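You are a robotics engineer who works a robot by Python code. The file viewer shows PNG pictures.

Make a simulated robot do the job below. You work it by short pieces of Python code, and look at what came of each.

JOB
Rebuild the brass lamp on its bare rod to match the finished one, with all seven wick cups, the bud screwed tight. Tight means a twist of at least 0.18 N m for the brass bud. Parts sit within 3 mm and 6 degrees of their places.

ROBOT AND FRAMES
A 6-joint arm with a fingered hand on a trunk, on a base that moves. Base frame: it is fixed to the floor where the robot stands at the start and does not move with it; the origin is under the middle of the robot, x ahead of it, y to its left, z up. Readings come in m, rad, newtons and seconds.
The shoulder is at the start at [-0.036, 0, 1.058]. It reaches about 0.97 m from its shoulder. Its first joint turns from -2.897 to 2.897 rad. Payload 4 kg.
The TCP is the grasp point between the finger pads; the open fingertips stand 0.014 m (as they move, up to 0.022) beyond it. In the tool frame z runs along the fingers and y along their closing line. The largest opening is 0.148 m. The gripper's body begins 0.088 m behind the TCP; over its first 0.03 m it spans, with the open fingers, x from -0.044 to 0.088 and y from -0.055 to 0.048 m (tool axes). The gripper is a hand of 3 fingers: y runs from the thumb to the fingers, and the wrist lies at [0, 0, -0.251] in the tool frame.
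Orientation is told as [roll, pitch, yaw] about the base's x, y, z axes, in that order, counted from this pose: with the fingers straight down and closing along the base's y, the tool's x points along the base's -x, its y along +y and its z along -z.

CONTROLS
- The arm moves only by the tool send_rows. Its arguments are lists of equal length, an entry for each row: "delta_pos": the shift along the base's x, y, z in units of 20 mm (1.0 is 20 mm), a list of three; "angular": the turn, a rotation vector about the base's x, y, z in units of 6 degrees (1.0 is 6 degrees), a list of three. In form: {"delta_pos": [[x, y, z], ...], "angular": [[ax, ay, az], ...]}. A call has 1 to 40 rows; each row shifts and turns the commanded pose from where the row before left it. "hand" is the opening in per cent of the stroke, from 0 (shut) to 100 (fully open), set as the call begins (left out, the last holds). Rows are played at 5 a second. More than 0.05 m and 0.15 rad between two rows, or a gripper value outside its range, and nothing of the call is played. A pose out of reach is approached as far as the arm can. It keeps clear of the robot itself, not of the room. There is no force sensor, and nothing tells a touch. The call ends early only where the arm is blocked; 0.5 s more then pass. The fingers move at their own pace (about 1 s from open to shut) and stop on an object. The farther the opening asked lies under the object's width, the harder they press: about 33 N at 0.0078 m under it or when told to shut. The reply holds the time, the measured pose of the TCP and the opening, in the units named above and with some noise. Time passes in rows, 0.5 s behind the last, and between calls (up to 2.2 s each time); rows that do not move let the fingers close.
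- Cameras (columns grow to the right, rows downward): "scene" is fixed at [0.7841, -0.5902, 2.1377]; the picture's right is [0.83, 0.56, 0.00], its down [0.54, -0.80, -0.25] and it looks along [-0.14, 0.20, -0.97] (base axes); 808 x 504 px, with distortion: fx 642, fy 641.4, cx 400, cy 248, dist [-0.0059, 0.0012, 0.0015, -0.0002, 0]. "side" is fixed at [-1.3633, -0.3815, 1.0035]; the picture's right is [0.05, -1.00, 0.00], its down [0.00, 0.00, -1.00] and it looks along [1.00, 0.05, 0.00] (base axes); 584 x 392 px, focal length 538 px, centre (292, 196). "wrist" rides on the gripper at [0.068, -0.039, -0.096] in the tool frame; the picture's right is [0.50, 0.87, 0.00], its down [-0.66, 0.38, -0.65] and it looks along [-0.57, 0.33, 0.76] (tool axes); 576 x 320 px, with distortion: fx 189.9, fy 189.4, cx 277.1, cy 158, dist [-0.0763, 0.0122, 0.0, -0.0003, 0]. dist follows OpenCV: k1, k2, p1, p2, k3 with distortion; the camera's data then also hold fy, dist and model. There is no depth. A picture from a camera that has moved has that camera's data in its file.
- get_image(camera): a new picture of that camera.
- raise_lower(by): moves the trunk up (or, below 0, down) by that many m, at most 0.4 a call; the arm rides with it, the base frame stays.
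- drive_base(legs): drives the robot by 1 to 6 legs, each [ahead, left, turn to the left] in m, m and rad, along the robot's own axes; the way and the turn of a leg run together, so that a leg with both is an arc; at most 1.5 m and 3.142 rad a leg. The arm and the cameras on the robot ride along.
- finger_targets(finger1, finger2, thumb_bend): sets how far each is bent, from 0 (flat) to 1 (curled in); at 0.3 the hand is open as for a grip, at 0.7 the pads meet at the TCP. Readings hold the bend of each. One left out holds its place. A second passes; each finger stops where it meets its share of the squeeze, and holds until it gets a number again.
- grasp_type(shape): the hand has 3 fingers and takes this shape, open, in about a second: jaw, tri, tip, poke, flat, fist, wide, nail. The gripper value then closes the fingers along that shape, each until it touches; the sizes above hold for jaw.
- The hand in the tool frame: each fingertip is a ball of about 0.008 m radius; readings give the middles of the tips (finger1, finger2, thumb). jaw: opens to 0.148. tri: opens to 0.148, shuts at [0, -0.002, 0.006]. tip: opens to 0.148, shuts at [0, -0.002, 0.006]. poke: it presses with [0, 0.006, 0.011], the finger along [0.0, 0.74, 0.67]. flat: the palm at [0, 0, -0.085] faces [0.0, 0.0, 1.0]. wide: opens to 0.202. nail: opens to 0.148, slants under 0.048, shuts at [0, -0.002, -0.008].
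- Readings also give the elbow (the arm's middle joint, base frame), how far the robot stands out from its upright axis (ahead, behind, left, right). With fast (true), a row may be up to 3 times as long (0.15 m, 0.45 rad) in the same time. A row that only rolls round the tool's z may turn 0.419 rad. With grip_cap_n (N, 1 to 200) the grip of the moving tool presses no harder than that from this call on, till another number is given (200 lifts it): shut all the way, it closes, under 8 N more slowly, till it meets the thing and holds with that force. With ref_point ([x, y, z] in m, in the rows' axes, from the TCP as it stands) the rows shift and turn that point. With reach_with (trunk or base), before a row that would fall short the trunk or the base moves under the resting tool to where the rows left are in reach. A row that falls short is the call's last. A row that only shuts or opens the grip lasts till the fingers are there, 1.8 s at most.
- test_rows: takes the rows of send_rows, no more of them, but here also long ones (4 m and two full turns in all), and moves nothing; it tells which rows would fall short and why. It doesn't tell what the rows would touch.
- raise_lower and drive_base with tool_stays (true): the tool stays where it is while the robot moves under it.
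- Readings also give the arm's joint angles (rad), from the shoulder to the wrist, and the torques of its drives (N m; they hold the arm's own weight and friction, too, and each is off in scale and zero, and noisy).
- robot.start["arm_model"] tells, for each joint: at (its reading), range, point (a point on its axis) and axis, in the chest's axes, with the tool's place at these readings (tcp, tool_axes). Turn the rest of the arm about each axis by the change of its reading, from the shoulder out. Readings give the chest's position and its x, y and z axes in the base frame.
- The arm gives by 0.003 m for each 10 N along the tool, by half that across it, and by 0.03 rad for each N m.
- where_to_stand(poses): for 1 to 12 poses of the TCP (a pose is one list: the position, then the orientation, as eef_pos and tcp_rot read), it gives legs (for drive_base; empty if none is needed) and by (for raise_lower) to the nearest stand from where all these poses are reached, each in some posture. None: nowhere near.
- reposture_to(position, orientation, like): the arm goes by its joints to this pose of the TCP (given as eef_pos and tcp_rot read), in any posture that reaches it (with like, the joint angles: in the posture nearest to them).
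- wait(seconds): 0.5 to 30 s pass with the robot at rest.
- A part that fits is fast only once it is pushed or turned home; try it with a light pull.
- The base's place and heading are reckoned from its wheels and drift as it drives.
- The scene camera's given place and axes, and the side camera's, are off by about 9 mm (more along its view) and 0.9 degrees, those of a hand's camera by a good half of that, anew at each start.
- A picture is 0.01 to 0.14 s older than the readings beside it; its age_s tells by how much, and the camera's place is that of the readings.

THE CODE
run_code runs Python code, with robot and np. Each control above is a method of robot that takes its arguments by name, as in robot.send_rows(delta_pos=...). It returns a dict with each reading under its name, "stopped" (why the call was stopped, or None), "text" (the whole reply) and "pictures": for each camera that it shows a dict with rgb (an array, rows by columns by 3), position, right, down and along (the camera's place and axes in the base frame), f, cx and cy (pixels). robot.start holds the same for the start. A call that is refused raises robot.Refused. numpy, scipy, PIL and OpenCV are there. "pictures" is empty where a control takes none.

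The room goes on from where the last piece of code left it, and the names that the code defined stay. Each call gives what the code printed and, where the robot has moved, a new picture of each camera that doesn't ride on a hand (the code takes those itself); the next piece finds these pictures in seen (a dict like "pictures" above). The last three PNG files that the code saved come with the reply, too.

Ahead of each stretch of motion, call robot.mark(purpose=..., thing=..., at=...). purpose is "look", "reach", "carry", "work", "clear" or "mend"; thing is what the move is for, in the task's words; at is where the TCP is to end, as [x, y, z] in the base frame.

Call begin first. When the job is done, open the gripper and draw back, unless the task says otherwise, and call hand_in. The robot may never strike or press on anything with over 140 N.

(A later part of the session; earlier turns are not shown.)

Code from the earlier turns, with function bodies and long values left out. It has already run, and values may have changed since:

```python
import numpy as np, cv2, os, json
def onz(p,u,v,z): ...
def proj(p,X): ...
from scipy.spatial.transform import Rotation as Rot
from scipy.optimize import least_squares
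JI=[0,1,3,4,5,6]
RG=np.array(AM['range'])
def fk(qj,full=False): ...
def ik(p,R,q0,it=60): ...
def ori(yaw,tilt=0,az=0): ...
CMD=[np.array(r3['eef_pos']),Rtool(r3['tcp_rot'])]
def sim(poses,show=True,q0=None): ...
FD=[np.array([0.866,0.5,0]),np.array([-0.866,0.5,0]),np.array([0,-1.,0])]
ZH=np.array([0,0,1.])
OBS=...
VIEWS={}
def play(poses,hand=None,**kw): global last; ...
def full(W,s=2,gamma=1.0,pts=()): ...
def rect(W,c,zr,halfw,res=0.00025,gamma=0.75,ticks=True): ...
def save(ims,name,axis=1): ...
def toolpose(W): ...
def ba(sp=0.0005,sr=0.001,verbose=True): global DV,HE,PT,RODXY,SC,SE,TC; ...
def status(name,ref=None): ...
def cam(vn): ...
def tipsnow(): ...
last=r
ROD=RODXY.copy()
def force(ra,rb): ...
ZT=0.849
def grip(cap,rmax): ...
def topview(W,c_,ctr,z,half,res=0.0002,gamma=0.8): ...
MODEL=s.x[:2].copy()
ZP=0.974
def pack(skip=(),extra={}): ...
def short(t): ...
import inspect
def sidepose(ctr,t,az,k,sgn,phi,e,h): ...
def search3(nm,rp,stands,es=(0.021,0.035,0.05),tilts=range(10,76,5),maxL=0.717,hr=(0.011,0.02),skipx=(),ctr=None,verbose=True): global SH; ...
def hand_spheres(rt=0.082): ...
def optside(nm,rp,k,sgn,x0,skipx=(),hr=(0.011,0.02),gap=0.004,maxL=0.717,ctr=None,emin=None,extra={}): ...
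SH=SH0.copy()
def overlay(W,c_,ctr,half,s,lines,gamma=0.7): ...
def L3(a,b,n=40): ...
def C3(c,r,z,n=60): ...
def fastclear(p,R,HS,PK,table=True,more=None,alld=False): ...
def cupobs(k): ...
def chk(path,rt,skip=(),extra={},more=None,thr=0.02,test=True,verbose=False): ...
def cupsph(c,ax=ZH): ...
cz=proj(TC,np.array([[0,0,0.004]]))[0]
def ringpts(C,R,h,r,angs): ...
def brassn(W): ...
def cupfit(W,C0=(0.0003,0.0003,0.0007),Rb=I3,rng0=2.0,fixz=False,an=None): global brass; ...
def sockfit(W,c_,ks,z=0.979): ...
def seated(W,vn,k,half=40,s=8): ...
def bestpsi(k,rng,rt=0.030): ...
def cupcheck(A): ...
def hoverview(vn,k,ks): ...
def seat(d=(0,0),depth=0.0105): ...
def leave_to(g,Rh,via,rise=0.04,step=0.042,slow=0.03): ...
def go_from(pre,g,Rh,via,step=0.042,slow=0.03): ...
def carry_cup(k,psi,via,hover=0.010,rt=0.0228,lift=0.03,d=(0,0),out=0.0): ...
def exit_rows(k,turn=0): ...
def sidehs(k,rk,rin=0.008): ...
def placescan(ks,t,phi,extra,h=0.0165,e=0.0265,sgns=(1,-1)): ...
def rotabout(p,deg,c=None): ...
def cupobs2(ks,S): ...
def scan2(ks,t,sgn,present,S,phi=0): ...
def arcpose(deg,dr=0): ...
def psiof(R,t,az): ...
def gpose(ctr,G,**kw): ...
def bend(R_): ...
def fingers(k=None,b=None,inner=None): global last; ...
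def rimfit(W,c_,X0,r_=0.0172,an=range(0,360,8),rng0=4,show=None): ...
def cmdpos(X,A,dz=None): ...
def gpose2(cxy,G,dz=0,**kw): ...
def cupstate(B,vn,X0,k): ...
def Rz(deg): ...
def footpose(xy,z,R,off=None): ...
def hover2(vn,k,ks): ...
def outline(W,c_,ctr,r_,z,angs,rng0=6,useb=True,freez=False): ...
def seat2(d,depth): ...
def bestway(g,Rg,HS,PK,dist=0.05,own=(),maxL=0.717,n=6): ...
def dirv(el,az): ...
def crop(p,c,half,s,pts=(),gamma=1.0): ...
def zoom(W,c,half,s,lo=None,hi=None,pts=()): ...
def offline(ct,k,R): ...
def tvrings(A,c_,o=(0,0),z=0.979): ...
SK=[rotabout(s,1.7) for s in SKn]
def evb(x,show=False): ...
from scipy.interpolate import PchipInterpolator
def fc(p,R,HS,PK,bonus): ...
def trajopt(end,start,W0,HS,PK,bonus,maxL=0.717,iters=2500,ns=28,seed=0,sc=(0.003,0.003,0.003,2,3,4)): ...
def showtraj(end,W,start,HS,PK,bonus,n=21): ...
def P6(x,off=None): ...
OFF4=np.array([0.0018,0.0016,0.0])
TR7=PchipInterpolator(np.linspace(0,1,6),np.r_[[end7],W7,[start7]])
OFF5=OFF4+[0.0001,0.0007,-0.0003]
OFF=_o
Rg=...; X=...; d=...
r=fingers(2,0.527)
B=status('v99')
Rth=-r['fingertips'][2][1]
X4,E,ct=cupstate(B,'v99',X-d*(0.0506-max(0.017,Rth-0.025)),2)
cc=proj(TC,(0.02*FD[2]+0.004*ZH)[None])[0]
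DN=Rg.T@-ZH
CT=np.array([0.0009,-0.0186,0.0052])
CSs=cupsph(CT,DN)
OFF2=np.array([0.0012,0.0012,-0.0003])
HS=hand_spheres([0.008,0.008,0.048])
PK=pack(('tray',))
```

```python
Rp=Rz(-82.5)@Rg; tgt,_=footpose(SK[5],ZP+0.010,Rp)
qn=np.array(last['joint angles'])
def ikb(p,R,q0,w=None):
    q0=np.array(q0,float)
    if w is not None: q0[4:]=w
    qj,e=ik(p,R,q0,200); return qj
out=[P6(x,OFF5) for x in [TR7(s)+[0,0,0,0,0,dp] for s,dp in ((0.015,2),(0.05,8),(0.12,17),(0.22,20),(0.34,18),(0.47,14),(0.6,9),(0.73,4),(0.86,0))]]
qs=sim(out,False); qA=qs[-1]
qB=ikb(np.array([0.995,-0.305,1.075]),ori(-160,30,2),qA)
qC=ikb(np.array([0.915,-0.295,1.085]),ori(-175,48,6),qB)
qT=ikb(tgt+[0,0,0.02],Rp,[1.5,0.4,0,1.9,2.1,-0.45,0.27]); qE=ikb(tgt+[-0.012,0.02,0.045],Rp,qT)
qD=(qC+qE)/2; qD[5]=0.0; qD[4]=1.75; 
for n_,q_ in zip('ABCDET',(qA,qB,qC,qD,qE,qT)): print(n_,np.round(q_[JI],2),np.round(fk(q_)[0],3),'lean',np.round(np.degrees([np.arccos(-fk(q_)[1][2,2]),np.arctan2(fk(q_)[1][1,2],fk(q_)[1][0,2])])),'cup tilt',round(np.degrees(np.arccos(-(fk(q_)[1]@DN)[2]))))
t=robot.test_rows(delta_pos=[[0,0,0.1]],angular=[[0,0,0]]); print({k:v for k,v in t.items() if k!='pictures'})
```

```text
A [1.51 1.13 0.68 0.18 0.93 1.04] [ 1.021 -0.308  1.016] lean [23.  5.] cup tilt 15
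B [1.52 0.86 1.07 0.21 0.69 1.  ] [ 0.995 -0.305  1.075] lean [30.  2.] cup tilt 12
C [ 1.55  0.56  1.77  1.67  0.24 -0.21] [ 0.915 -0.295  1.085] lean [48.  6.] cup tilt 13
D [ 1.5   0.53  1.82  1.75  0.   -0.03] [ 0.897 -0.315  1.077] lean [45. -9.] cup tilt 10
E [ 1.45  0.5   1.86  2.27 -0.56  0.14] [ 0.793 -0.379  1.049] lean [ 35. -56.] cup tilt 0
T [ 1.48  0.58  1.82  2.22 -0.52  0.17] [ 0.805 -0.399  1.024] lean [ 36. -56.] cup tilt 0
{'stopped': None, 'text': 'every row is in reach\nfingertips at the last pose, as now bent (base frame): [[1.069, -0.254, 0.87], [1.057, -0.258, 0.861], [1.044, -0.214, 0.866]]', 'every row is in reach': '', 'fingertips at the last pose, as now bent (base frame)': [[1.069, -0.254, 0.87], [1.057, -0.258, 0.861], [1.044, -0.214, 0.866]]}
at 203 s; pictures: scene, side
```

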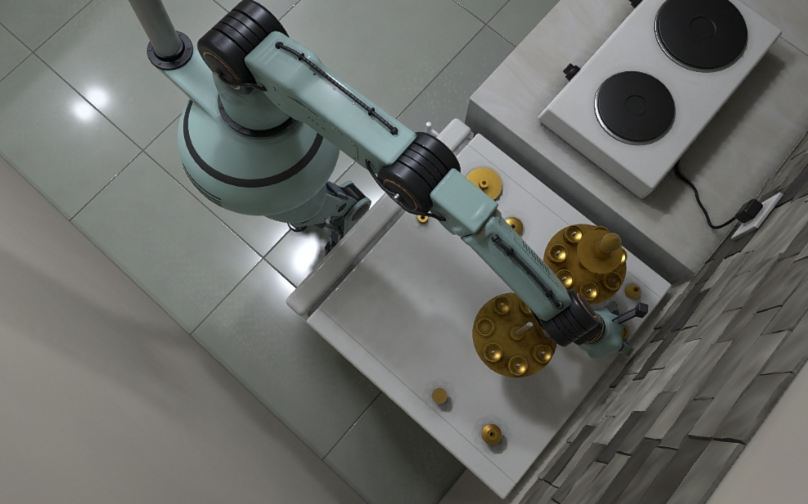

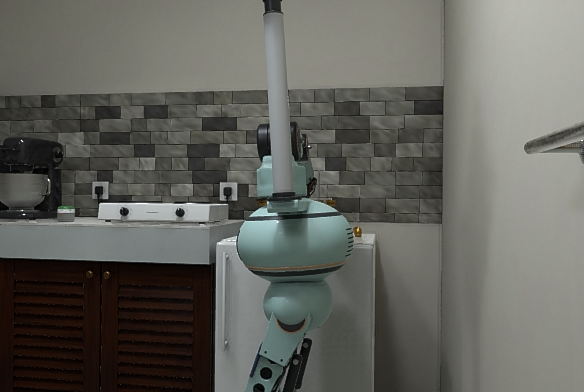

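```python
def qfor(p,j5,j6,j7,q0):
    q0=np.array(q0,float); q0[4:]=[j5,j6,j7]
    def f(x): q_=q0.copy(); q_[[0,1,3]]=x; return fk(q_)[0]-p
    q0[[0,1,3]]=least_squares(f,q0[[0,1,3]]).x; return q0
def jrows(Q,step=0.036,astep=0.13,jstep=0.22):
    Q=np.array(Q); S=PchipInterpolator(np.linspace(0,1,len(Q)),Q)(np.linspace(0,1,400)); Ps=[fk(q_)[:2] for q_ in S]
    ds=[max(np.linalg.norm(b[0]-a[0])/step,np.linalg.norm(Rot.from_matrix(b[1]@a[1].T).as_rotvec())/astep,np.abs(qb-qa).max()/jstep) for a,b,qa,qb in zip(Ps[:-1],Ps[1:],S[:-1],S[1:])]
    s=np.r_[0,np.cumsum(ds)]; n=int(np.ceil(s[-1])); idx=[min(len(S)-1,np.searchsorted(s,x)) for x in np.linspace(0,s[-1],n+1)[1:]]
    return [(Ps[i][0],Rot.from_matrix(Ps[i][1]).as_matrix()) for i in idx],S[idx]
qB=qfor(np.array([0.99,-0.305,1.078]),0.45,0.66,0.82,qA); qC=qfor(np.array([0.92,-0.292,1.09]),1.15,0.42,0.35,qB)
qC2=qfor(np.array([0.85,-0.295,1.085]),1.85,0.2,-0.15,qC); qD=qfor(np.array([0.805,-0.32,1.07]),2.2,-0.1,-0.2,qC2)
qE=ikb(tgt+[-0.014,0.018,0.042],Rp,qT)
mid,Qm=jrows([qA,qB,qC,qC2,qD,qE,qT])
p0=CMD[0].copy()
path=[(p0,Rg)]+out+mid+[(tgt+[0,0,0.008],Rp),(tgt,Rp)]
for (p_,R_),q_ in zip(mid,Qm): print(np.round(p_,3),np.round(q_[4:],2),round(np.degrees(np.arccos(-(R_@DN)[2]))))
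_o=OFF; OFF=OFF4; ok,w=chk(path,[0.008,0.008,0.042],more=CSs,skip=('table',)); OFF=_o
print(np.round(sim(path,False)[-1],2))
```

```text
[ 1.014 -0.312  1.05 ] [0.25 0.81 0.97] 11
[ 0.995 -0.306  1.075] [0.41 0.69 0.85] 6
[ 0.97  -0.299  1.084] [0.62 0.58 0.7 ] 2
[ 0.948 -0.293  1.086] [0.84 0.51 0.56] 5
[ 0.929 -0.291  1.089] [1.05 0.45 0.42] 9
[ 0.909 -0.292  1.091] [1.27 0.38 0.26] 11
[ 0.886 -0.29   1.09 ] [1.49 0.32 0.08] 12
[ 0.863 -0.291  1.087] [ 1.71  0.26 -0.08] 12
[ 0.847 -0.297  1.085] [ 1.89  0.18 -0.16] 12
[ 0.835 -0.304  1.083] [ 2.03  0.09 -0.18] 11
[ 0.818 -0.312  1.076] [ 2.15 -0.01 -0.2 ] 9
[ 0.8   -0.326  1.067] [ 2.21 -0.14 -0.19] 5
[ 0.794 -0.341  1.061] [ 2.23 -0.26 -0.12] 3
[ 0.791 -0.355  1.057] [ 2.24 -0.36 -0.04] 2
[ 0.789 -0.369  1.053] [ 2.25 -0.46  0.05] 1
[ 0.789 -0.38   1.048] [ 2.25 -0.55  0.14] 0
[ 0.805 -0.399  1.024] [ 2.22 -0.52  0.17] 0
rows 29 clear {'mtray': (4.2, 1), 'rod': (9.3, 3), 'tray': (5.3, 28), 'hub': (13.4, 28), 's2': (7.1, 0), 's2w': (12.0, 0), 's4': (10.2, 28), 's4w': (16.0, 28), 's6': (14.8, 28), 'm6': (12.6, 3), 'wall': (4.0, 0)} L 0.7117 j7 [-0.19  1.09] j6min 0.01 dq 0.22
every row is in reach
[ 1.48  0.61  0.    1.83  2.15 -0.5   0.24]
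at 203 s; pictures: scene, side
```

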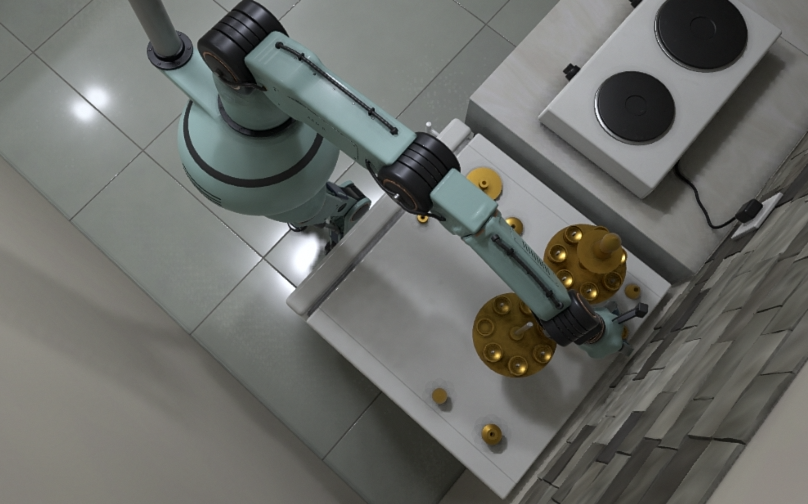

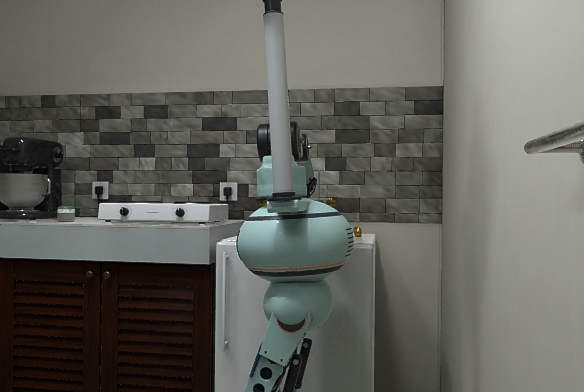

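```python
path=[(p0,Rg)]+out+mid[:-1]+[(tgt+[-0.006,0.008,0.031],Rp),(tgt+[-0.001,0.001,0.018],Rp),(tgt+[0,0,0.007],Rp),(tgt,Rp)]
_o=OFF; OFF=OFF4; ok,w=chk(path,[0.008,0.008,0.042],more=CSs,skip=('table',)); OFF=_o
if ok and w>0.0035:
    robot.mark(purpose='carry',thing='wick cup',at=list(map(float,tgt-[0,0,0.01])))
    r=play(path); print(r['fingertips'],r['joint angles']); A,dd=hover2('v100',5,(5,))
```

```text
rows 30 clear {'mtray': (4.2, 1), 'rod': (9.3, 3), 'tray': (5.3, 29), 'hub': (13.4, 29), 's2': (7.1, 0), 's2w': (12.0, 0), 's4': (10.2, 29), 's4w': (16.0, 29), 's6': (14.8, 29), 'm6': (12.6, 3), 'wall': (4.0, 0)} L 0.7117 j7 [-0.19  1.09] j6min 0.01 dq 0.22
every row is in reach
t 209.1 pos [0.8056, -0.3972, 1.0029] err mm [ 1.1  1.6 -1.1] rad [0.002 0.005 0.007] w 0.0299 stopped None {"joints allow a turn about the tool's z of": [2.793, -3.142]}
[[0.0063, 0.004, 0.0045], [-0.008, 0.0037, 0.0064], [0.0001, -0.0407, 0.0074]] [1.477, 0.616, 0.0, 1.826, 2.166, -0.499, 0.225]
fk-cmd [ 0.6  0.8 -0.7] tq [1.95, -19.72, 0.69, -5.93, -0.34, -0.11, 0.23] circ (array([-0.0004, -0.0179]), np.float64(0.02285395267759993), array([0.0045, 0.0064, 0.0074]))
rings [[0.0, 0.1]]
foot-socket [0.4 3. ] 0.9827 toolpose-cmd [ 1.7  4.1 -1.5]
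at 209 s; pictures: scene, side, a.png
```

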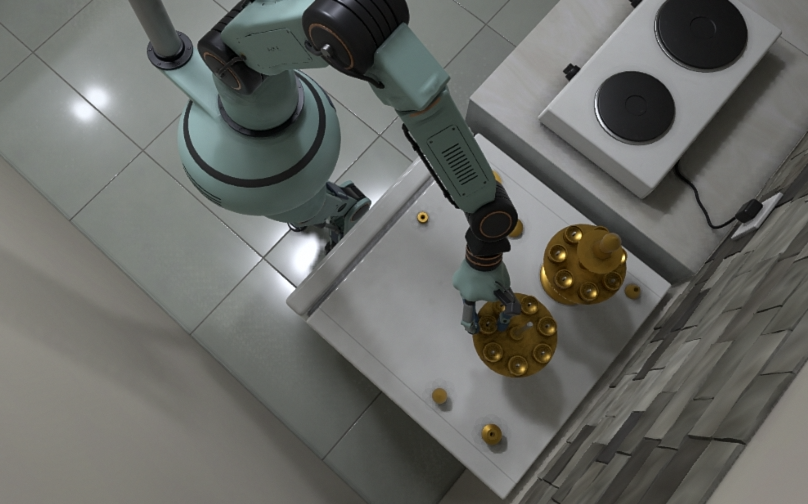

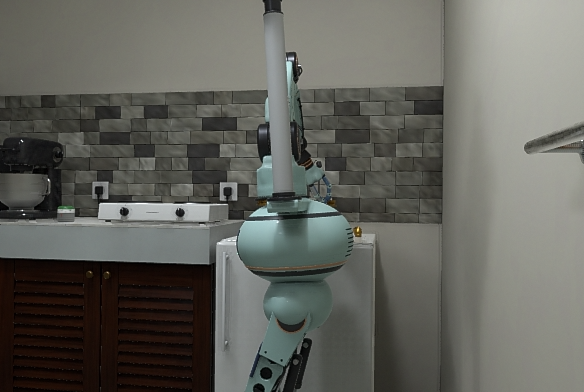

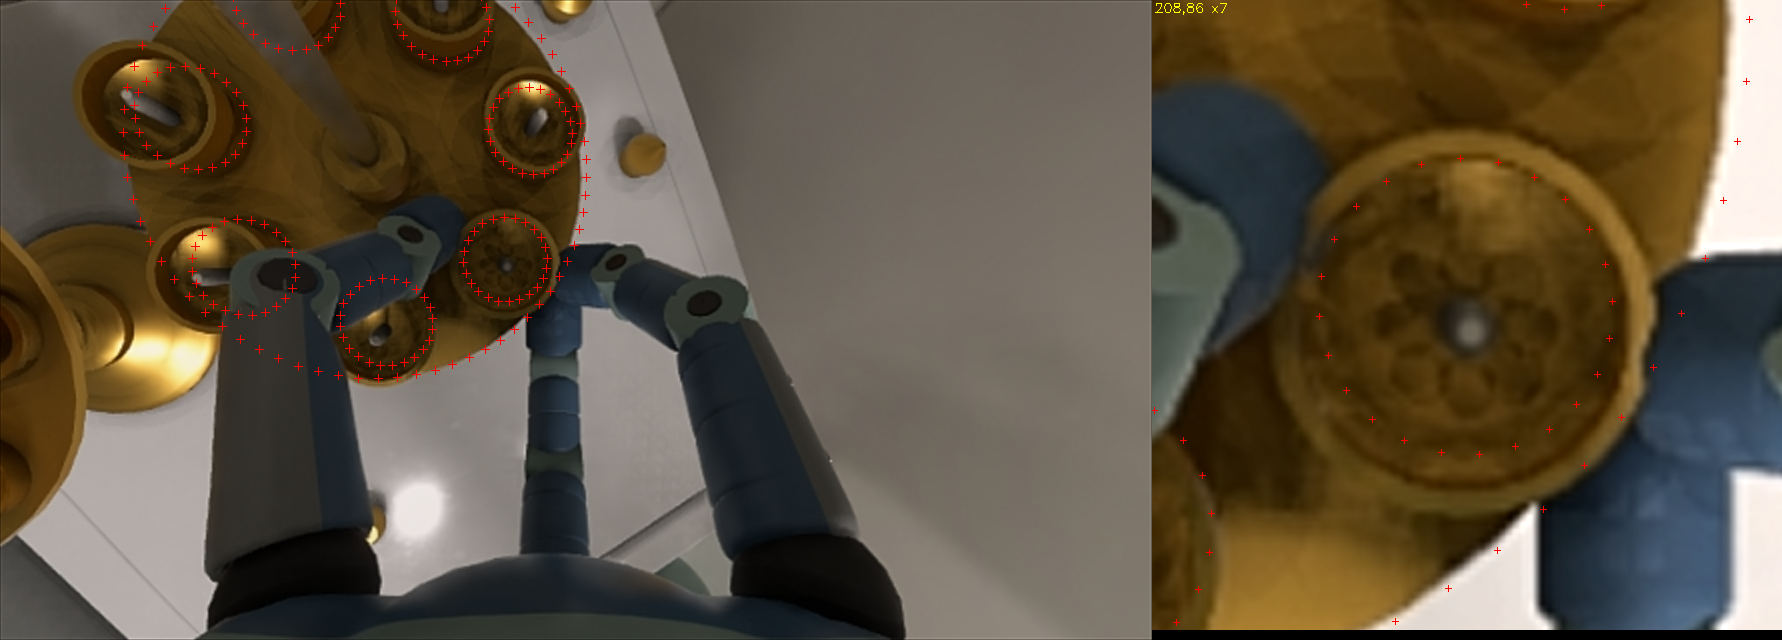

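```python
c_=cam('v100')
xt,E1=outline(A,c_,ROD,0.0768,0.974,list(range(-190,-175,3))+list(range(-140,-122,3))+list(range(-90,-72,3))+list(range(62,80,3)),rng0=4)
xh,E2=outline(A,c_,ROD,0.012,0.9945,range(60,300,12),rng0=2.5,useb=False)
zr=0.9827+0.021
def px(zx,zy,u0,v0,s,x0=0): return ((zx-x0-(s-1)/2)/s+u0,(zy-(s-1)/2)/s+v0)
rimc=onz(c_,*px(1467,321.5,208,86,7,1152),zr); wt=onz(c_,*px(1470,330,208,86,7,1152),zr+0.009); wb=onz(c_,*px(1466,320,208,86,7,1152),zr-0.010)
ax=(wt-wb)/np.linalg.norm(wt-wb); print(np.round(rimc,4),'axis',np.round(ax,3),np.round((wt-rimc)/0.009,3),'foot-socket',np.round(((rimc-ax*0.021)[:2]-SK[5])*1e3,1))
tv2=topview(A,c_,ROD,0.995,0.09,res=0.0002)
for X_ in np.concatenate([C3(SK[j],0.0172,0.995,24) for j in range(7)]+[C3(ROD,0.012,0.995,24)]): cv2.circle(tv2,(int((X_[0]-ROD[0]+0.09)/0.0002),int((ROD[1]+0.09-X_[1])/0.0002)),2,(255,0,0),-1)
save([tvrings(A,c_),tv2],'a.png')
```

```text
ctr off [-0.1  2.2 -0. ] res 0.17
ctr off [-0.7  1.5 -0. ] res 0.12
[ 0.8246 -0.387   1.0037] axis [0.035 0.128 0.991] [0.003 0.14  1.   ] foot-socket [0.2 1.3]
at 209 s; pictures: a.png
```

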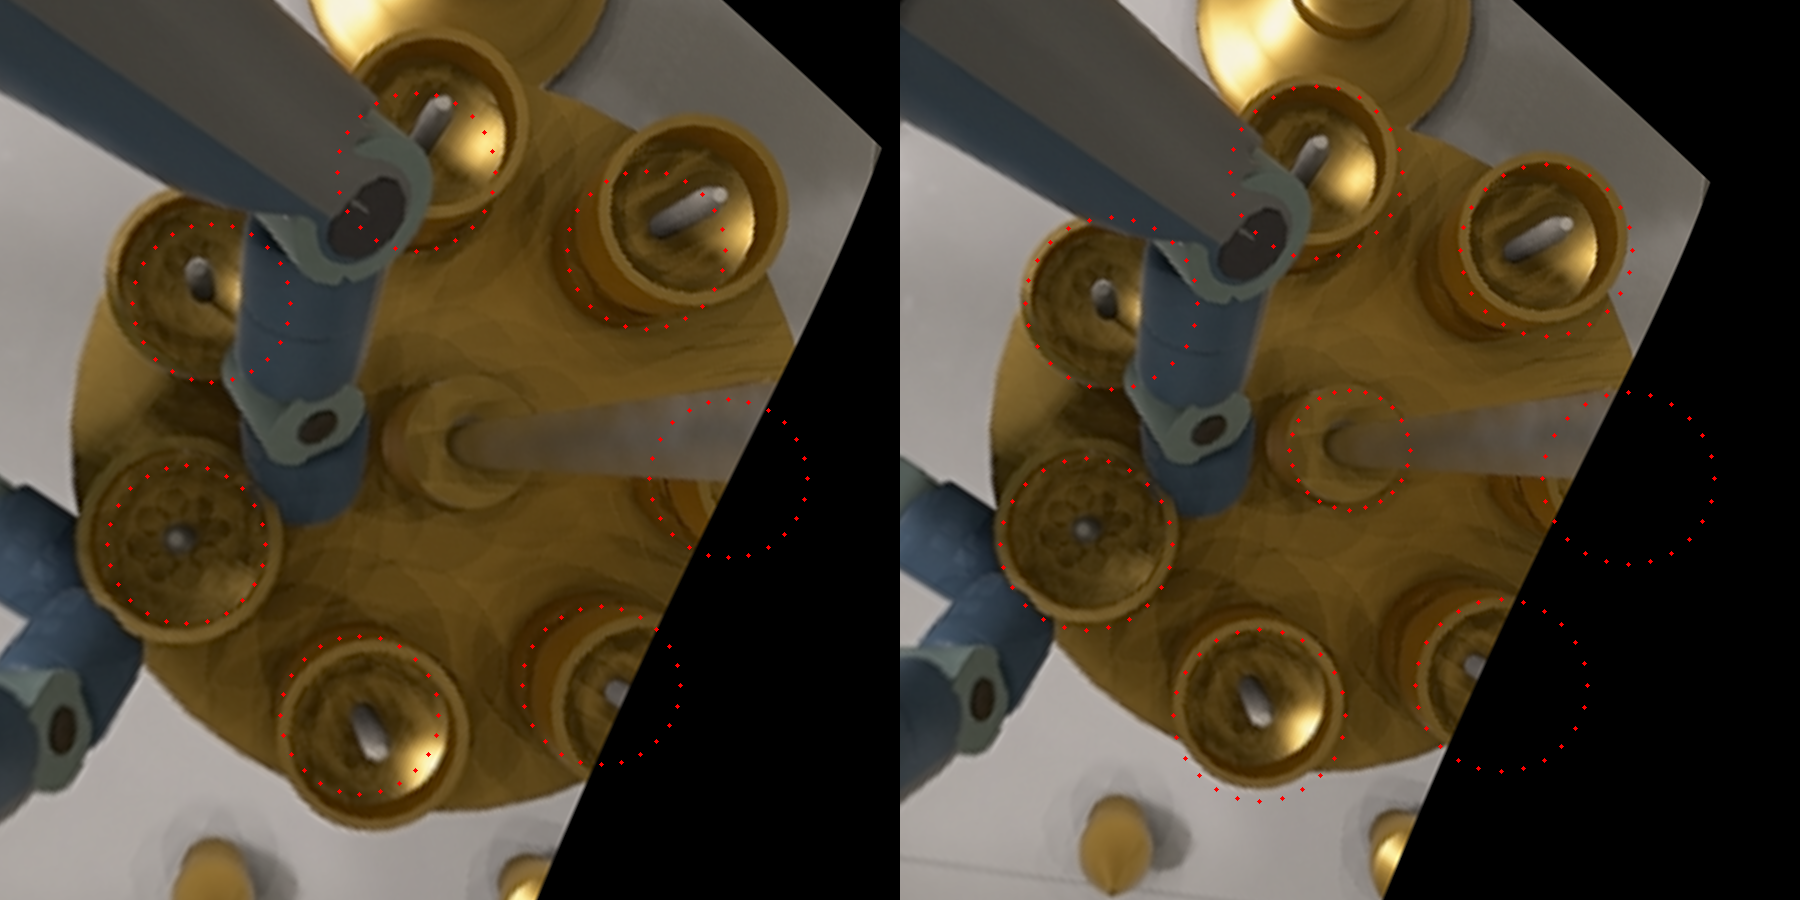

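```python
F=seat2((-0.0013,0.0001),0.0079); A2=status('v101'); cc=proj(TC,CT[None])[0]; ims=[zoom(A,cc,45,6),zoom(A2,cc,45,6)]
if np.linalg.norm(F)<4:
    robot.mark(purpose='clear',thing='wick cup',at=list(map(float,CMD[0]-CMD[1][:,2]*0.04)))
    r=fingers(2,0.478); A3=status('v102'); c_=cam('v102')
    xt,E1=outline(A3,c_,ROD,0.0768,0.974,list(range(-190,-175,3))+list(range(-140,-122,3))+list(range(-90,-72,3))+list(range(62,80,3)),rng0=4)
    o=xt[:2]-ROD[:2]; pts=np.r_[np.array(C3(SK[5]+o,0.0172,0.995,18)),[np.r_[SK[5]+o,1.004]]]
    ims.append(zoom(A3,cc,45,6,pts=proj(c_,pts)))
save(ims,'a.png')
```

```text
t 210.2 pos [0.8036, -0.3975, 0.997] err mm [0.4 1.2 0.9] rad [0.002 0.005 0.007] w 0.0299 stopped None {"joints allow a turn about the tool's z of": [2.618, -3.316]}
force [ 0.8 -0.5 -0.4] [[0.0063, 0.004, 0.0045], [-0.008, 0.0037, 0.0064], [0.0001, -0.0407, 0.0074]]
fk-cmd [0.8 0.4 0.9] tq [1.95, -19.91, 1.0, -5.85, -0.22, -0.16, 0.23] circ (array([-0.0004, -0.0179]), np.float64(0.02285395267759993), array([0.0045, 0.0064, 0.0074]))
t 211.3 bend [0.7, 0.7, 0.45] tips [[0.0079, 0.0039, 0.006], [-0.0071, 0.0036, 0.0059], [0.0003, -0.0529, 0.006]] stopped None
fk-cmd [ 0.3  0.3 -0.1] tq [0.99, -19.93, 0.72, -5.62, -0.07, -0.26, 0.18] circ (array([ 0.001 , -0.0241]), np.float64(0.02882807556570249), array([0.006 , 0.0059, 0.006 ]))
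ctr off [ 1.   1.2 -0. ] res 0.21
at 211 s; pictures: scene, side, a.png
```

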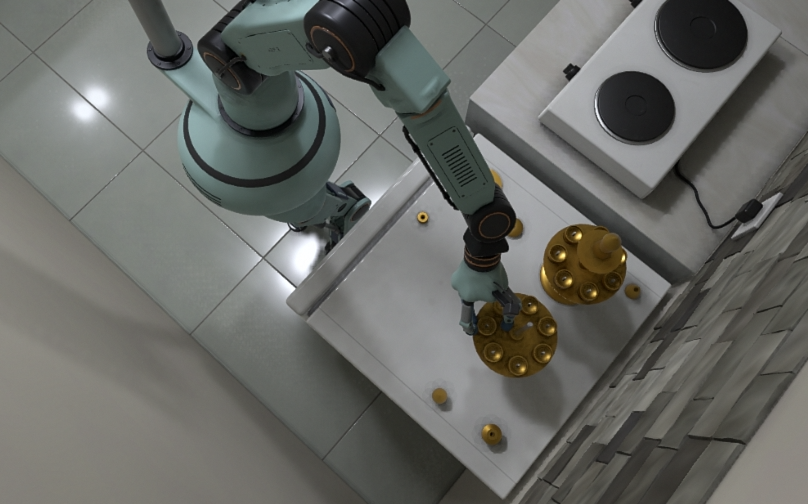

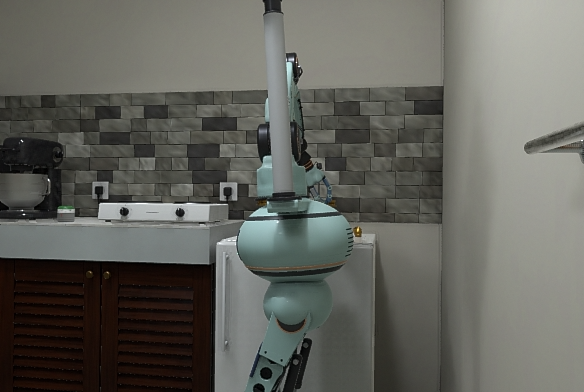

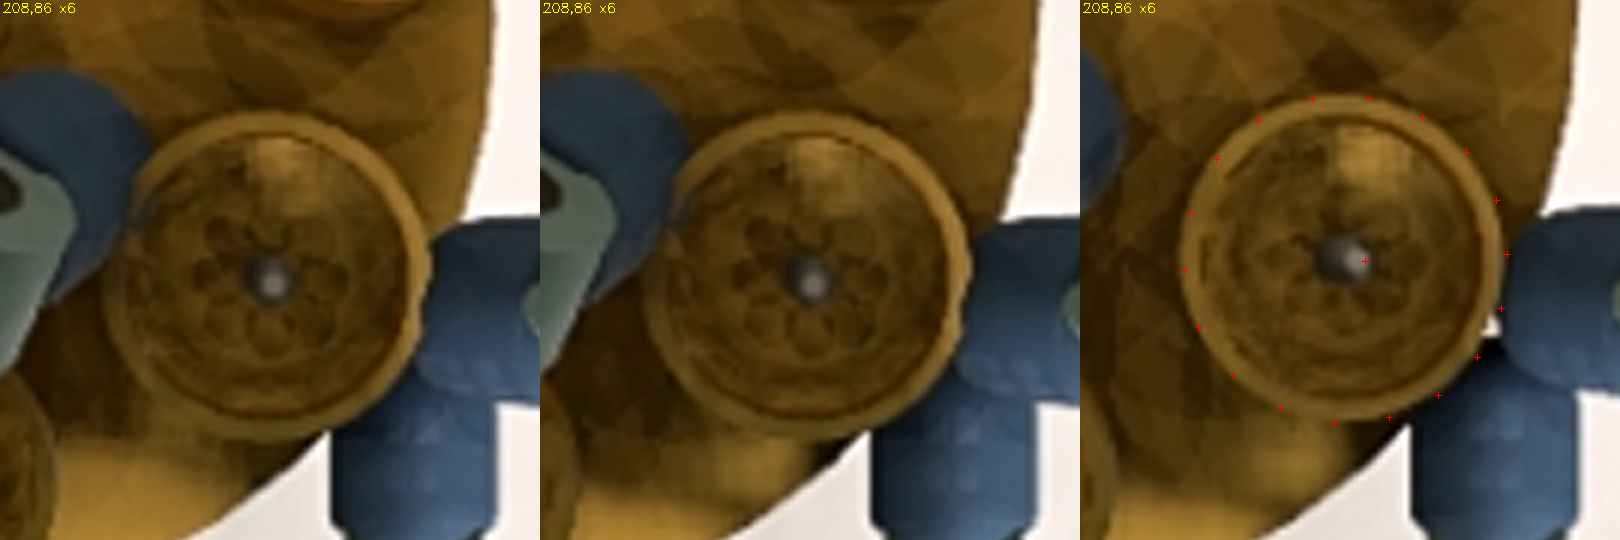

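```python
OBS.update(cupobs2([5],SK))
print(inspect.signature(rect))
Xv=np.array(PT['vase'])
ims=[]
for vn in ('v68','v71','v4','v44'):
    try: ims.append(rect(VIEWS[vn],cam(vn),Xv[:2],(0.84,0.90),0.03))
    except Exception as e: print(vn,e)
save(ims,'a.png')
ims=[]
for vn in ('v2','v63','v72'):
    ims.append(rect(VIEWS[vn],cam(vn),np.array(MODEL[:2]),(0.96,1.165),0.05))
save(ims,'b.png')
```

```text
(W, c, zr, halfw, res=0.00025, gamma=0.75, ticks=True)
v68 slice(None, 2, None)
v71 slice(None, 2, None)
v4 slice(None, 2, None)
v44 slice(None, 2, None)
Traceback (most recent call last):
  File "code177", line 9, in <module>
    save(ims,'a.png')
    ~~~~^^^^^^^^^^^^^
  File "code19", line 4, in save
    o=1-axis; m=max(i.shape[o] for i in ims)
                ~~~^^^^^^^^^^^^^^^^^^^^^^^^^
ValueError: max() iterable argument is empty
at 211 s; pictures: none, as the robot has not moved
```

```python
def prof(vn,c,zr,hw,res=0.0002):
    W=dict(cam(vn)); W['avg']=VIEWS[vn]['avg']; return rect(W,np.array(c[:2]),zr,hw,res)
save([prof(vn,Xv,(0.84,0.90),0.03,0.00015) for vn in ('v71','v3','v44','v91')],'a.png')
save([prof(vn,MODEL,(0.96,1.165),0.05) for vn in ('v2','v63','v72')],'b.png')
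```

```text
at 211 s; pictures: a.png, b.png
```

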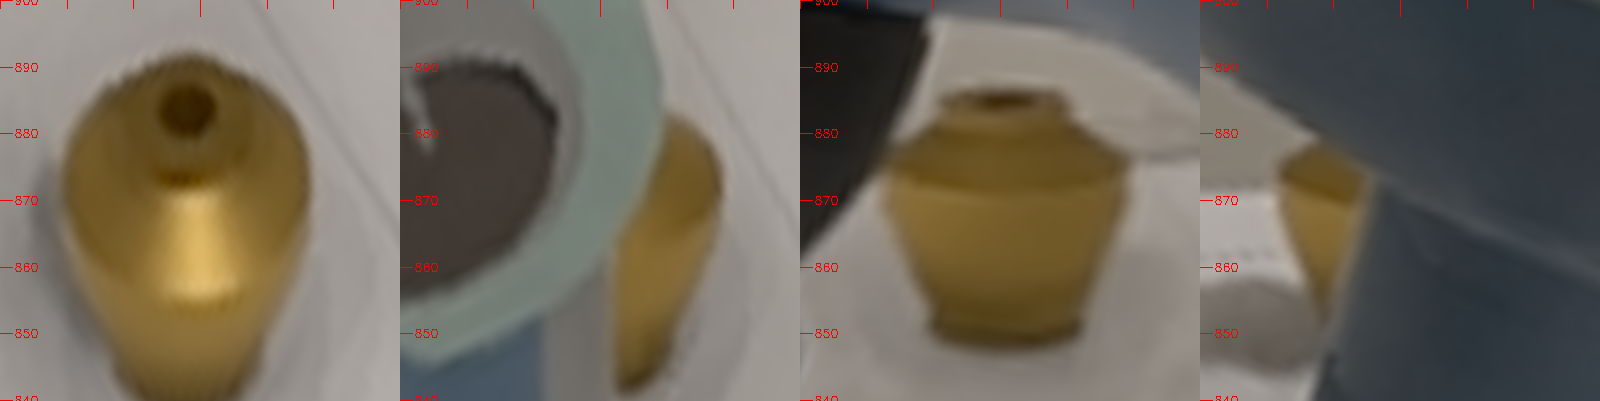

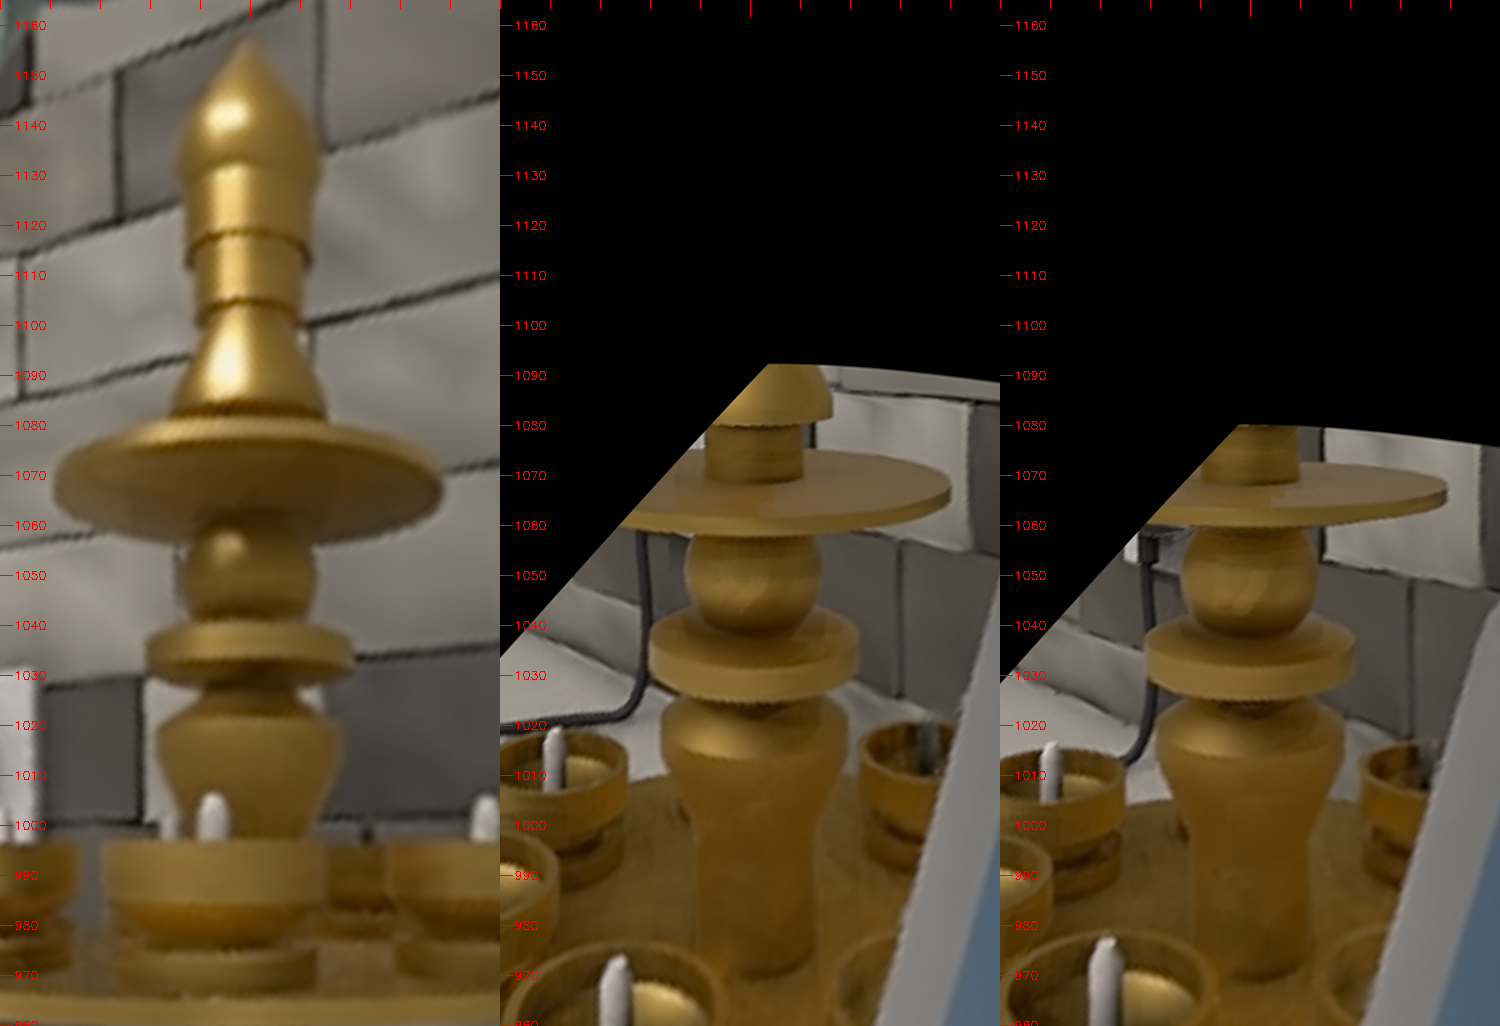

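```python
PK=pack(('vase',)); HS=hand_spheres(0.033)
for t in (14,15,16):
    res=[]
    for az in range(-30,11,3):
        for dy in (-10,0,10):
            R=ori(az-150+dy,t,az); p=np.r_[Xv[:2],ZT+0.0142]-R[:,2]*0.0055
            if np.linalg.norm(p-R[:,2]*0.251-SH)>0.716: continue
            c=min(fastclear(p+[0,0,s],R,HS,PK)[:2] for s in (0,0.03,0.06,0.09)); res.append((round(float(c[0])*1e3,1),c[1],az,az-150+dy,round(fastclear(p,R,HS,PK)[3]*1e3,1)))
    res.sort(reverse=True); print(t,res[:4])
```

```text
14 [(34.5, 'tray', -24, -184, np.float64(0.6)), (33.3, 'tray', -21, -181, np.float64(0.6)), (30.4, 'tray', -24, -174, np.float64(1.7)), (29.8, 'tray', -21, -171, np.float64(1.7))]
15 [(36.3, 'bud', -30, -190, np.float64(0.2)), (35.4, 'tray', -27, -187, np.float64(0.2)), (34.0, 'tray', -24, -184, np.float64(0.2)), (32.8, 'tray', -21, -181, np.float64(0.2))]
16 [(35.2, 'tray', -30, -190, np.float64(-0.1)), (34.8, 'tray', -27, -187, np.float64(-0.1)), (33.4, 'tray', -24, -184, np.float64(-0.1)), (32.3, 'tray', -21, -181, np.float64(-0.1))]
at 211 s; pictures: none, as the robot has not moved
```

```python
Rv=ori(-172,14.5,-22); OFF6=np.array([0.0014,0.0008,-0.0005]); gv=np.r_[Xv[:2],ZT+0.0145]-Rv[:,2]*0.0055-OFF6
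p0=CMD[0].copy(); R_=CMD[1].copy(); dn=R_@FD[2]; qn=np.array(last['joint angles'])
pre=[(p0-dn*0.002-R_[:,2]*0.002+[0,0,0.005],R_),(p0-dn*0.003-R_[:,2]*0.008+[0,0,0.02],R_)]
q1=sim(pre,False)[-1]; q2=ikb(p0-dn*0.012-R_[:,2]*0.015+[0,0,0.042],R_,q1)
q3=qfor(np.array([0.775,-0.41,1.06]),2.12,-0.2,-0.15,q2); q4=qfor(np.array([0.78,-0.445,1.06]),2.0,0.12,-0.4,q3)
q5=qfor(np.array([0.82,-0.495,1.05]),1.3,0.32,0.05,q4); q6=qfor(np.array([0.885,-0.53,1.015]),0.55,0.65,0.62,q5)
hv=gv+[-0.003,0,0.055]; q7=ikb(hv,Rv,[1.9,1.3,0,0.7,0.1,0.9,1.0])
mid,Qm=jrows([q1,q2,q3,q4,q5,q6,q7],step=0.04,astep=0.14,jstep=0.26)
path=pre+mid[:-1]+[(hv+(mid[-2][0]-hv)*0.3,Rot.from_rotvec(Rot.from_matrix(mid[-2][1]@Rv.T).as_rotvec()*0.3).as_matrix()@Rv),(hv,Rv)]
for (p_,Rr),q_ in zip(mid,Qm): print(np.round(p_,3),np.round(q_[4:],2),np.round(np.degrees([np.arccos(-Rr[2,2]),np.arctan2(Rr[1,2],Rr[0,2])])))
ok,w=chk(path,[0.008,0.008,0.053],skip=('s5',)); print(np.round(sim(path,False)[-1],2))
```

```text
[ 0.787 -0.399  1.054] [ 2.25 -0.53  0.09] [ 36. -55.]
[ 0.78  -0.404  1.059] [ 2.21 -0.41  0.  ] [ 36. -48.]
[ 0.775 -0.407  1.06 ] [ 2.16 -0.29 -0.09] [ 36. -40.]
[ 0.776 -0.412  1.06 ] [ 2.11 -0.17 -0.17] [ 37. -32.]
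[ 0.779 -0.425  1.06 ] [ 2.07 -0.04 -0.3 ] [ 39. -25.]
[ 0.78  -0.443  1.06 ] [ 2.01  0.11 -0.4 ] [ 41. -18.]
[ 0.791 -0.469  1.06 ] [ 1.77  0.21 -0.28] [ 42. -13.]
[ 0.804 -0.488  1.057] [ 1.53  0.26 -0.11] [ 41. -10.]
[ 0.821 -0.495  1.05 ] [1.29 0.32 0.06] [40. -6.]
[ 0.844 -0.496  1.041] [1.04 0.42 0.24] [37.  0.]
[ 0.867 -0.507  1.032] [0.79 0.53 0.43] [34.  4.]
[ 0.885 -0.529  1.015] [0.55 0.65 0.62] [28.  4.]
[ 0.903 -0.547  0.988] [0.35 0.77 0.78] [22.  0.]
[ 0.923 -0.548  0.957] [0.2  0.88 0.91] [17. -9.]
[ 0.939 -0.538  0.924] [0.08 0.99 1.01] [ 15. -22.]
rows 18 clear {'rod': (13.0, 0), 'stack': (18.6, 0), 'tray': (2.3, 0), 'hub': (5.5, 0), 's4': (6.0, 0), 's4w': (12.7, 0), 's5w': (12.9, 0)} L 0.7077 j7 [-0.4   1.01] j6min 0.04 dq 0.25
every row is in reach
[1.8  1.28 0.   0.64 0.08 0.99 1.01]
at 211 s; pictures: scene, side
```

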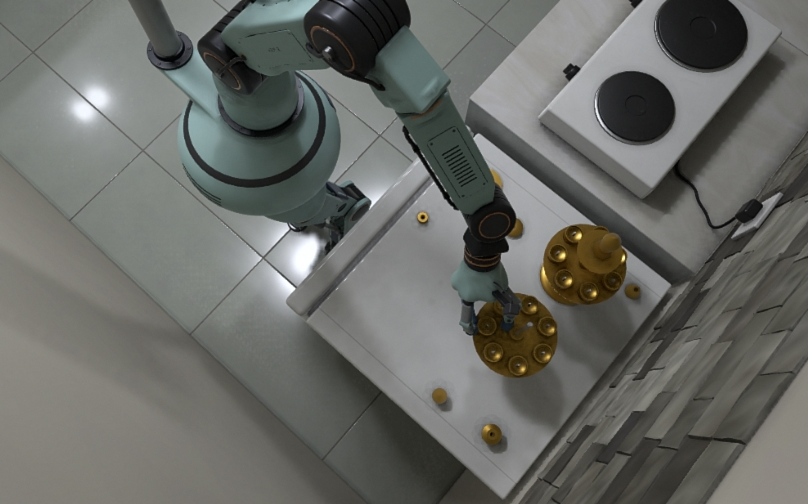

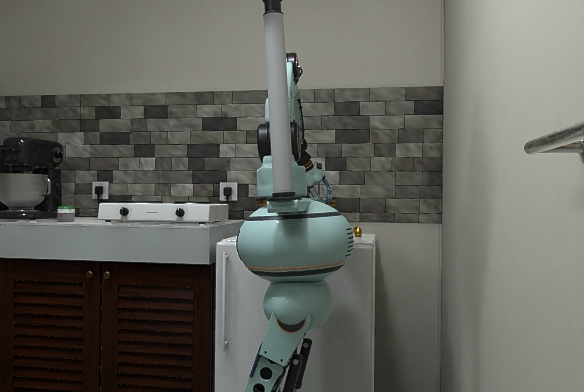

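```python
robot.mark(purpose='reach',thing='vase-shaped part',at=list(map(float,gv)))
r=play(path); print(r['joint angles']); A=status('v103'); c_=cam('v103'); print('toolpose-cmd',np.round((toolpose(A)[0]-CMD[0])*1e3,1))
xv,E=outline(A,c_,Xv,0.0186,ZT+0.024,range(120,330,10),rng0=3)
xh,E2=outline(A,c_,xv,0.0045,0.8833,range(0,360,20),rng0=2.5,useb=False)
save([full(A,2),zoom(A,proj(c_,xv[None])[0],35,9,pts=np.r_[E,E2])],'a.png')
```

```text
t 215.4 pos [0.9419, -0.5385, 0.924] err mm [ 3.  -0.1 -0.3] rad [-0.002  0.    -0.003] w 0.0427 stopped None {"joints allow a turn about the tool's z of": [1.92, -4.014]}
[1.794, 1.297, 0.0, 0.606, 0.079, 1.002, 1.019]
fk-cmd [ 2.4 -0.2  0.1] tq [2.52, -28.16, 0.25, -7.4, 0.23, -0.38, 0.17] circ (array([ 0.001 , -0.0241]), np.float64(0.02882807556570249), array([0.006 , 0.0059, 0.006 ]))
toolpose-cmd [ 2.7  1.7 -0.3]
ctr off [-0.7 -0.3  0. ] res 0.19
ctr off [0.5 0.3 0. ] res 0.07
at 215 s; pictures: scene, side, a.png
```

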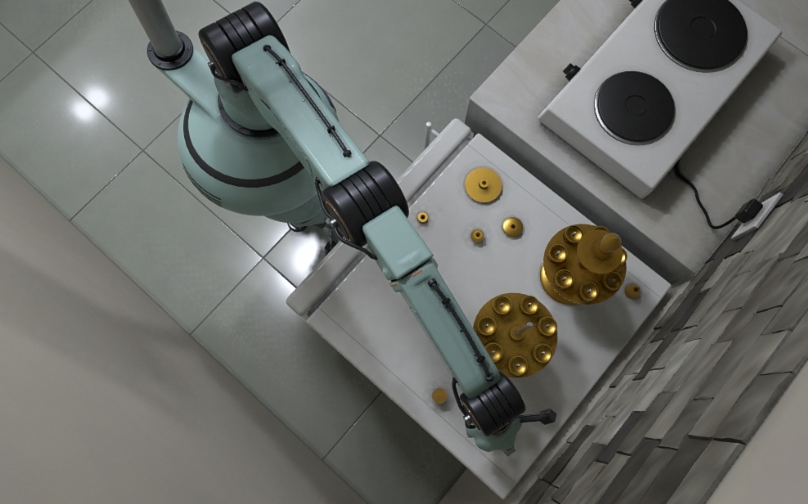

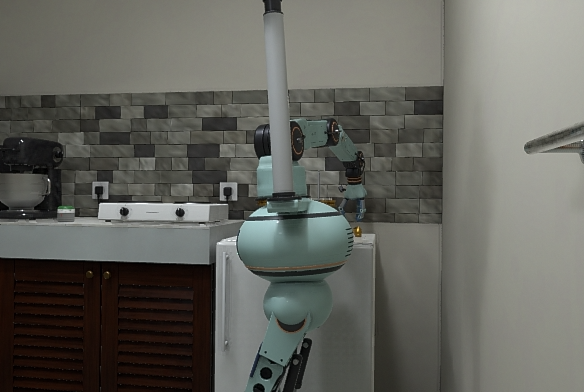

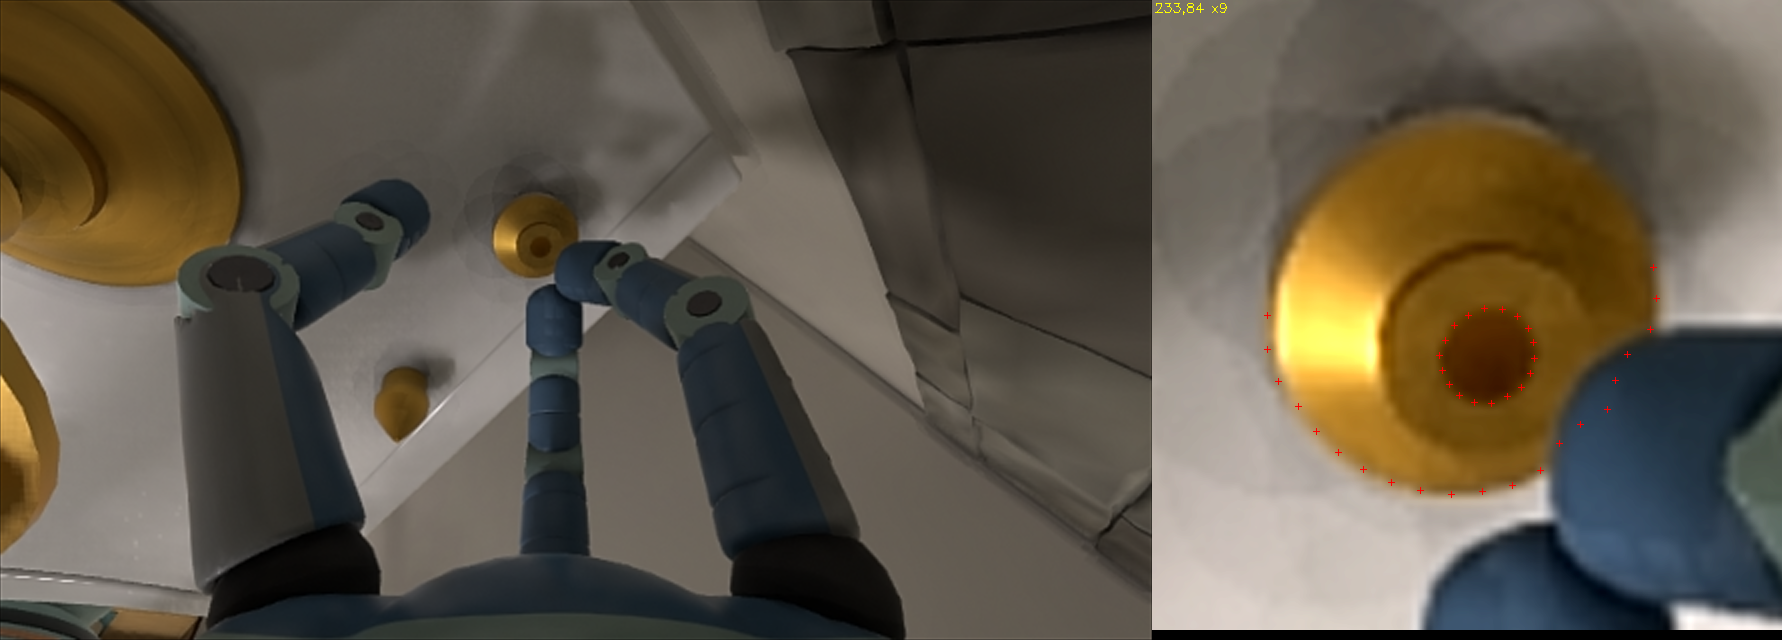

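```python
gv=np.r_[xh[:2],ZT+0.0145]-Rv[:,2]*0.0055-np.array([0.0019,0.0012,-0.0005])
path=[(gv+[dx,0,z],Rv) for dx,z in ((-0.0025,0.054),(-0.002,0.051),(-0.001,0.043),(0,0.029),(0,0.015),(0,0.005),(0,0))]
ok,w=chk(path,0.034)
if ok:
    r0=last; r=play(path,hand=36,grip_cap_n=12); print('force',force(r0,r)); A=status('v104')
    okg=grip(12,0.025); B=status('v105')
    save([zoom(A,cz,40,10),zoom(B,cz,40,10)],'a.png')
```

```text
rows 7 clear {'vase': (4.2, 5), 'table': (2.2, 6)} L 0.7121 j7 [1.01 1.01] j6min 0.94 dq 0.03
every row is in reach
t 217.2 pos [0.9422, -0.5388, 0.8697] err mm [1.1 0.  0.4] rad [-0.002  0.    -0.003] w 0.0529 stopped None {"joints allow a turn about the tool's z of": [1.92, -4.014]}
force [0.2 0.2 1.2]
fk-cmd [ 0.9 -0.4  0.5] tq [2.17, -27.5, 0.66, -6.58, 0.09, -0.31, 0.19] circ (array([-0.0006,  0.0005]), np.float64(0.03403389581173602), array([0.0056, 0.0064, 0.0056]))
t 217.9 pos [0.9423, -0.5382, 0.8693] err mm [ 1.2  0.6 -0. ] rad [-0.002  0.    -0.003] w 0.0368 stopped None {"joints allow a turn about the tool's z of": [1.92, -4.014]}
grip [-0.0009  0.0009] 0.0268 [0.0056 0.0054 0.0066]
t 218.8 pos [0.9429, -0.5383, 0.8671] err mm [ 1.8  0.5 -2.2] rad [-0.002  0.    -0.003] w 0.0308 stopped None {"joints allow a turn about the tool's z of": [1.92, -4.014]}
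grip [0.0012 0.0016] 0.0228 [0.0055 0.0048 0.0051]
fk-cmd [ 1.4 -0.7 -1.1] tq [2.47, -29.51, 0.63, -7.7, 0.14, -0.42, 0.15] circ (array([0.0012, 0.0016]), np.float64(0.02278178587146905), array([0.0055, 0.0048, 0.0051]))
at 219 s; pictures: scene, side, a.png
```

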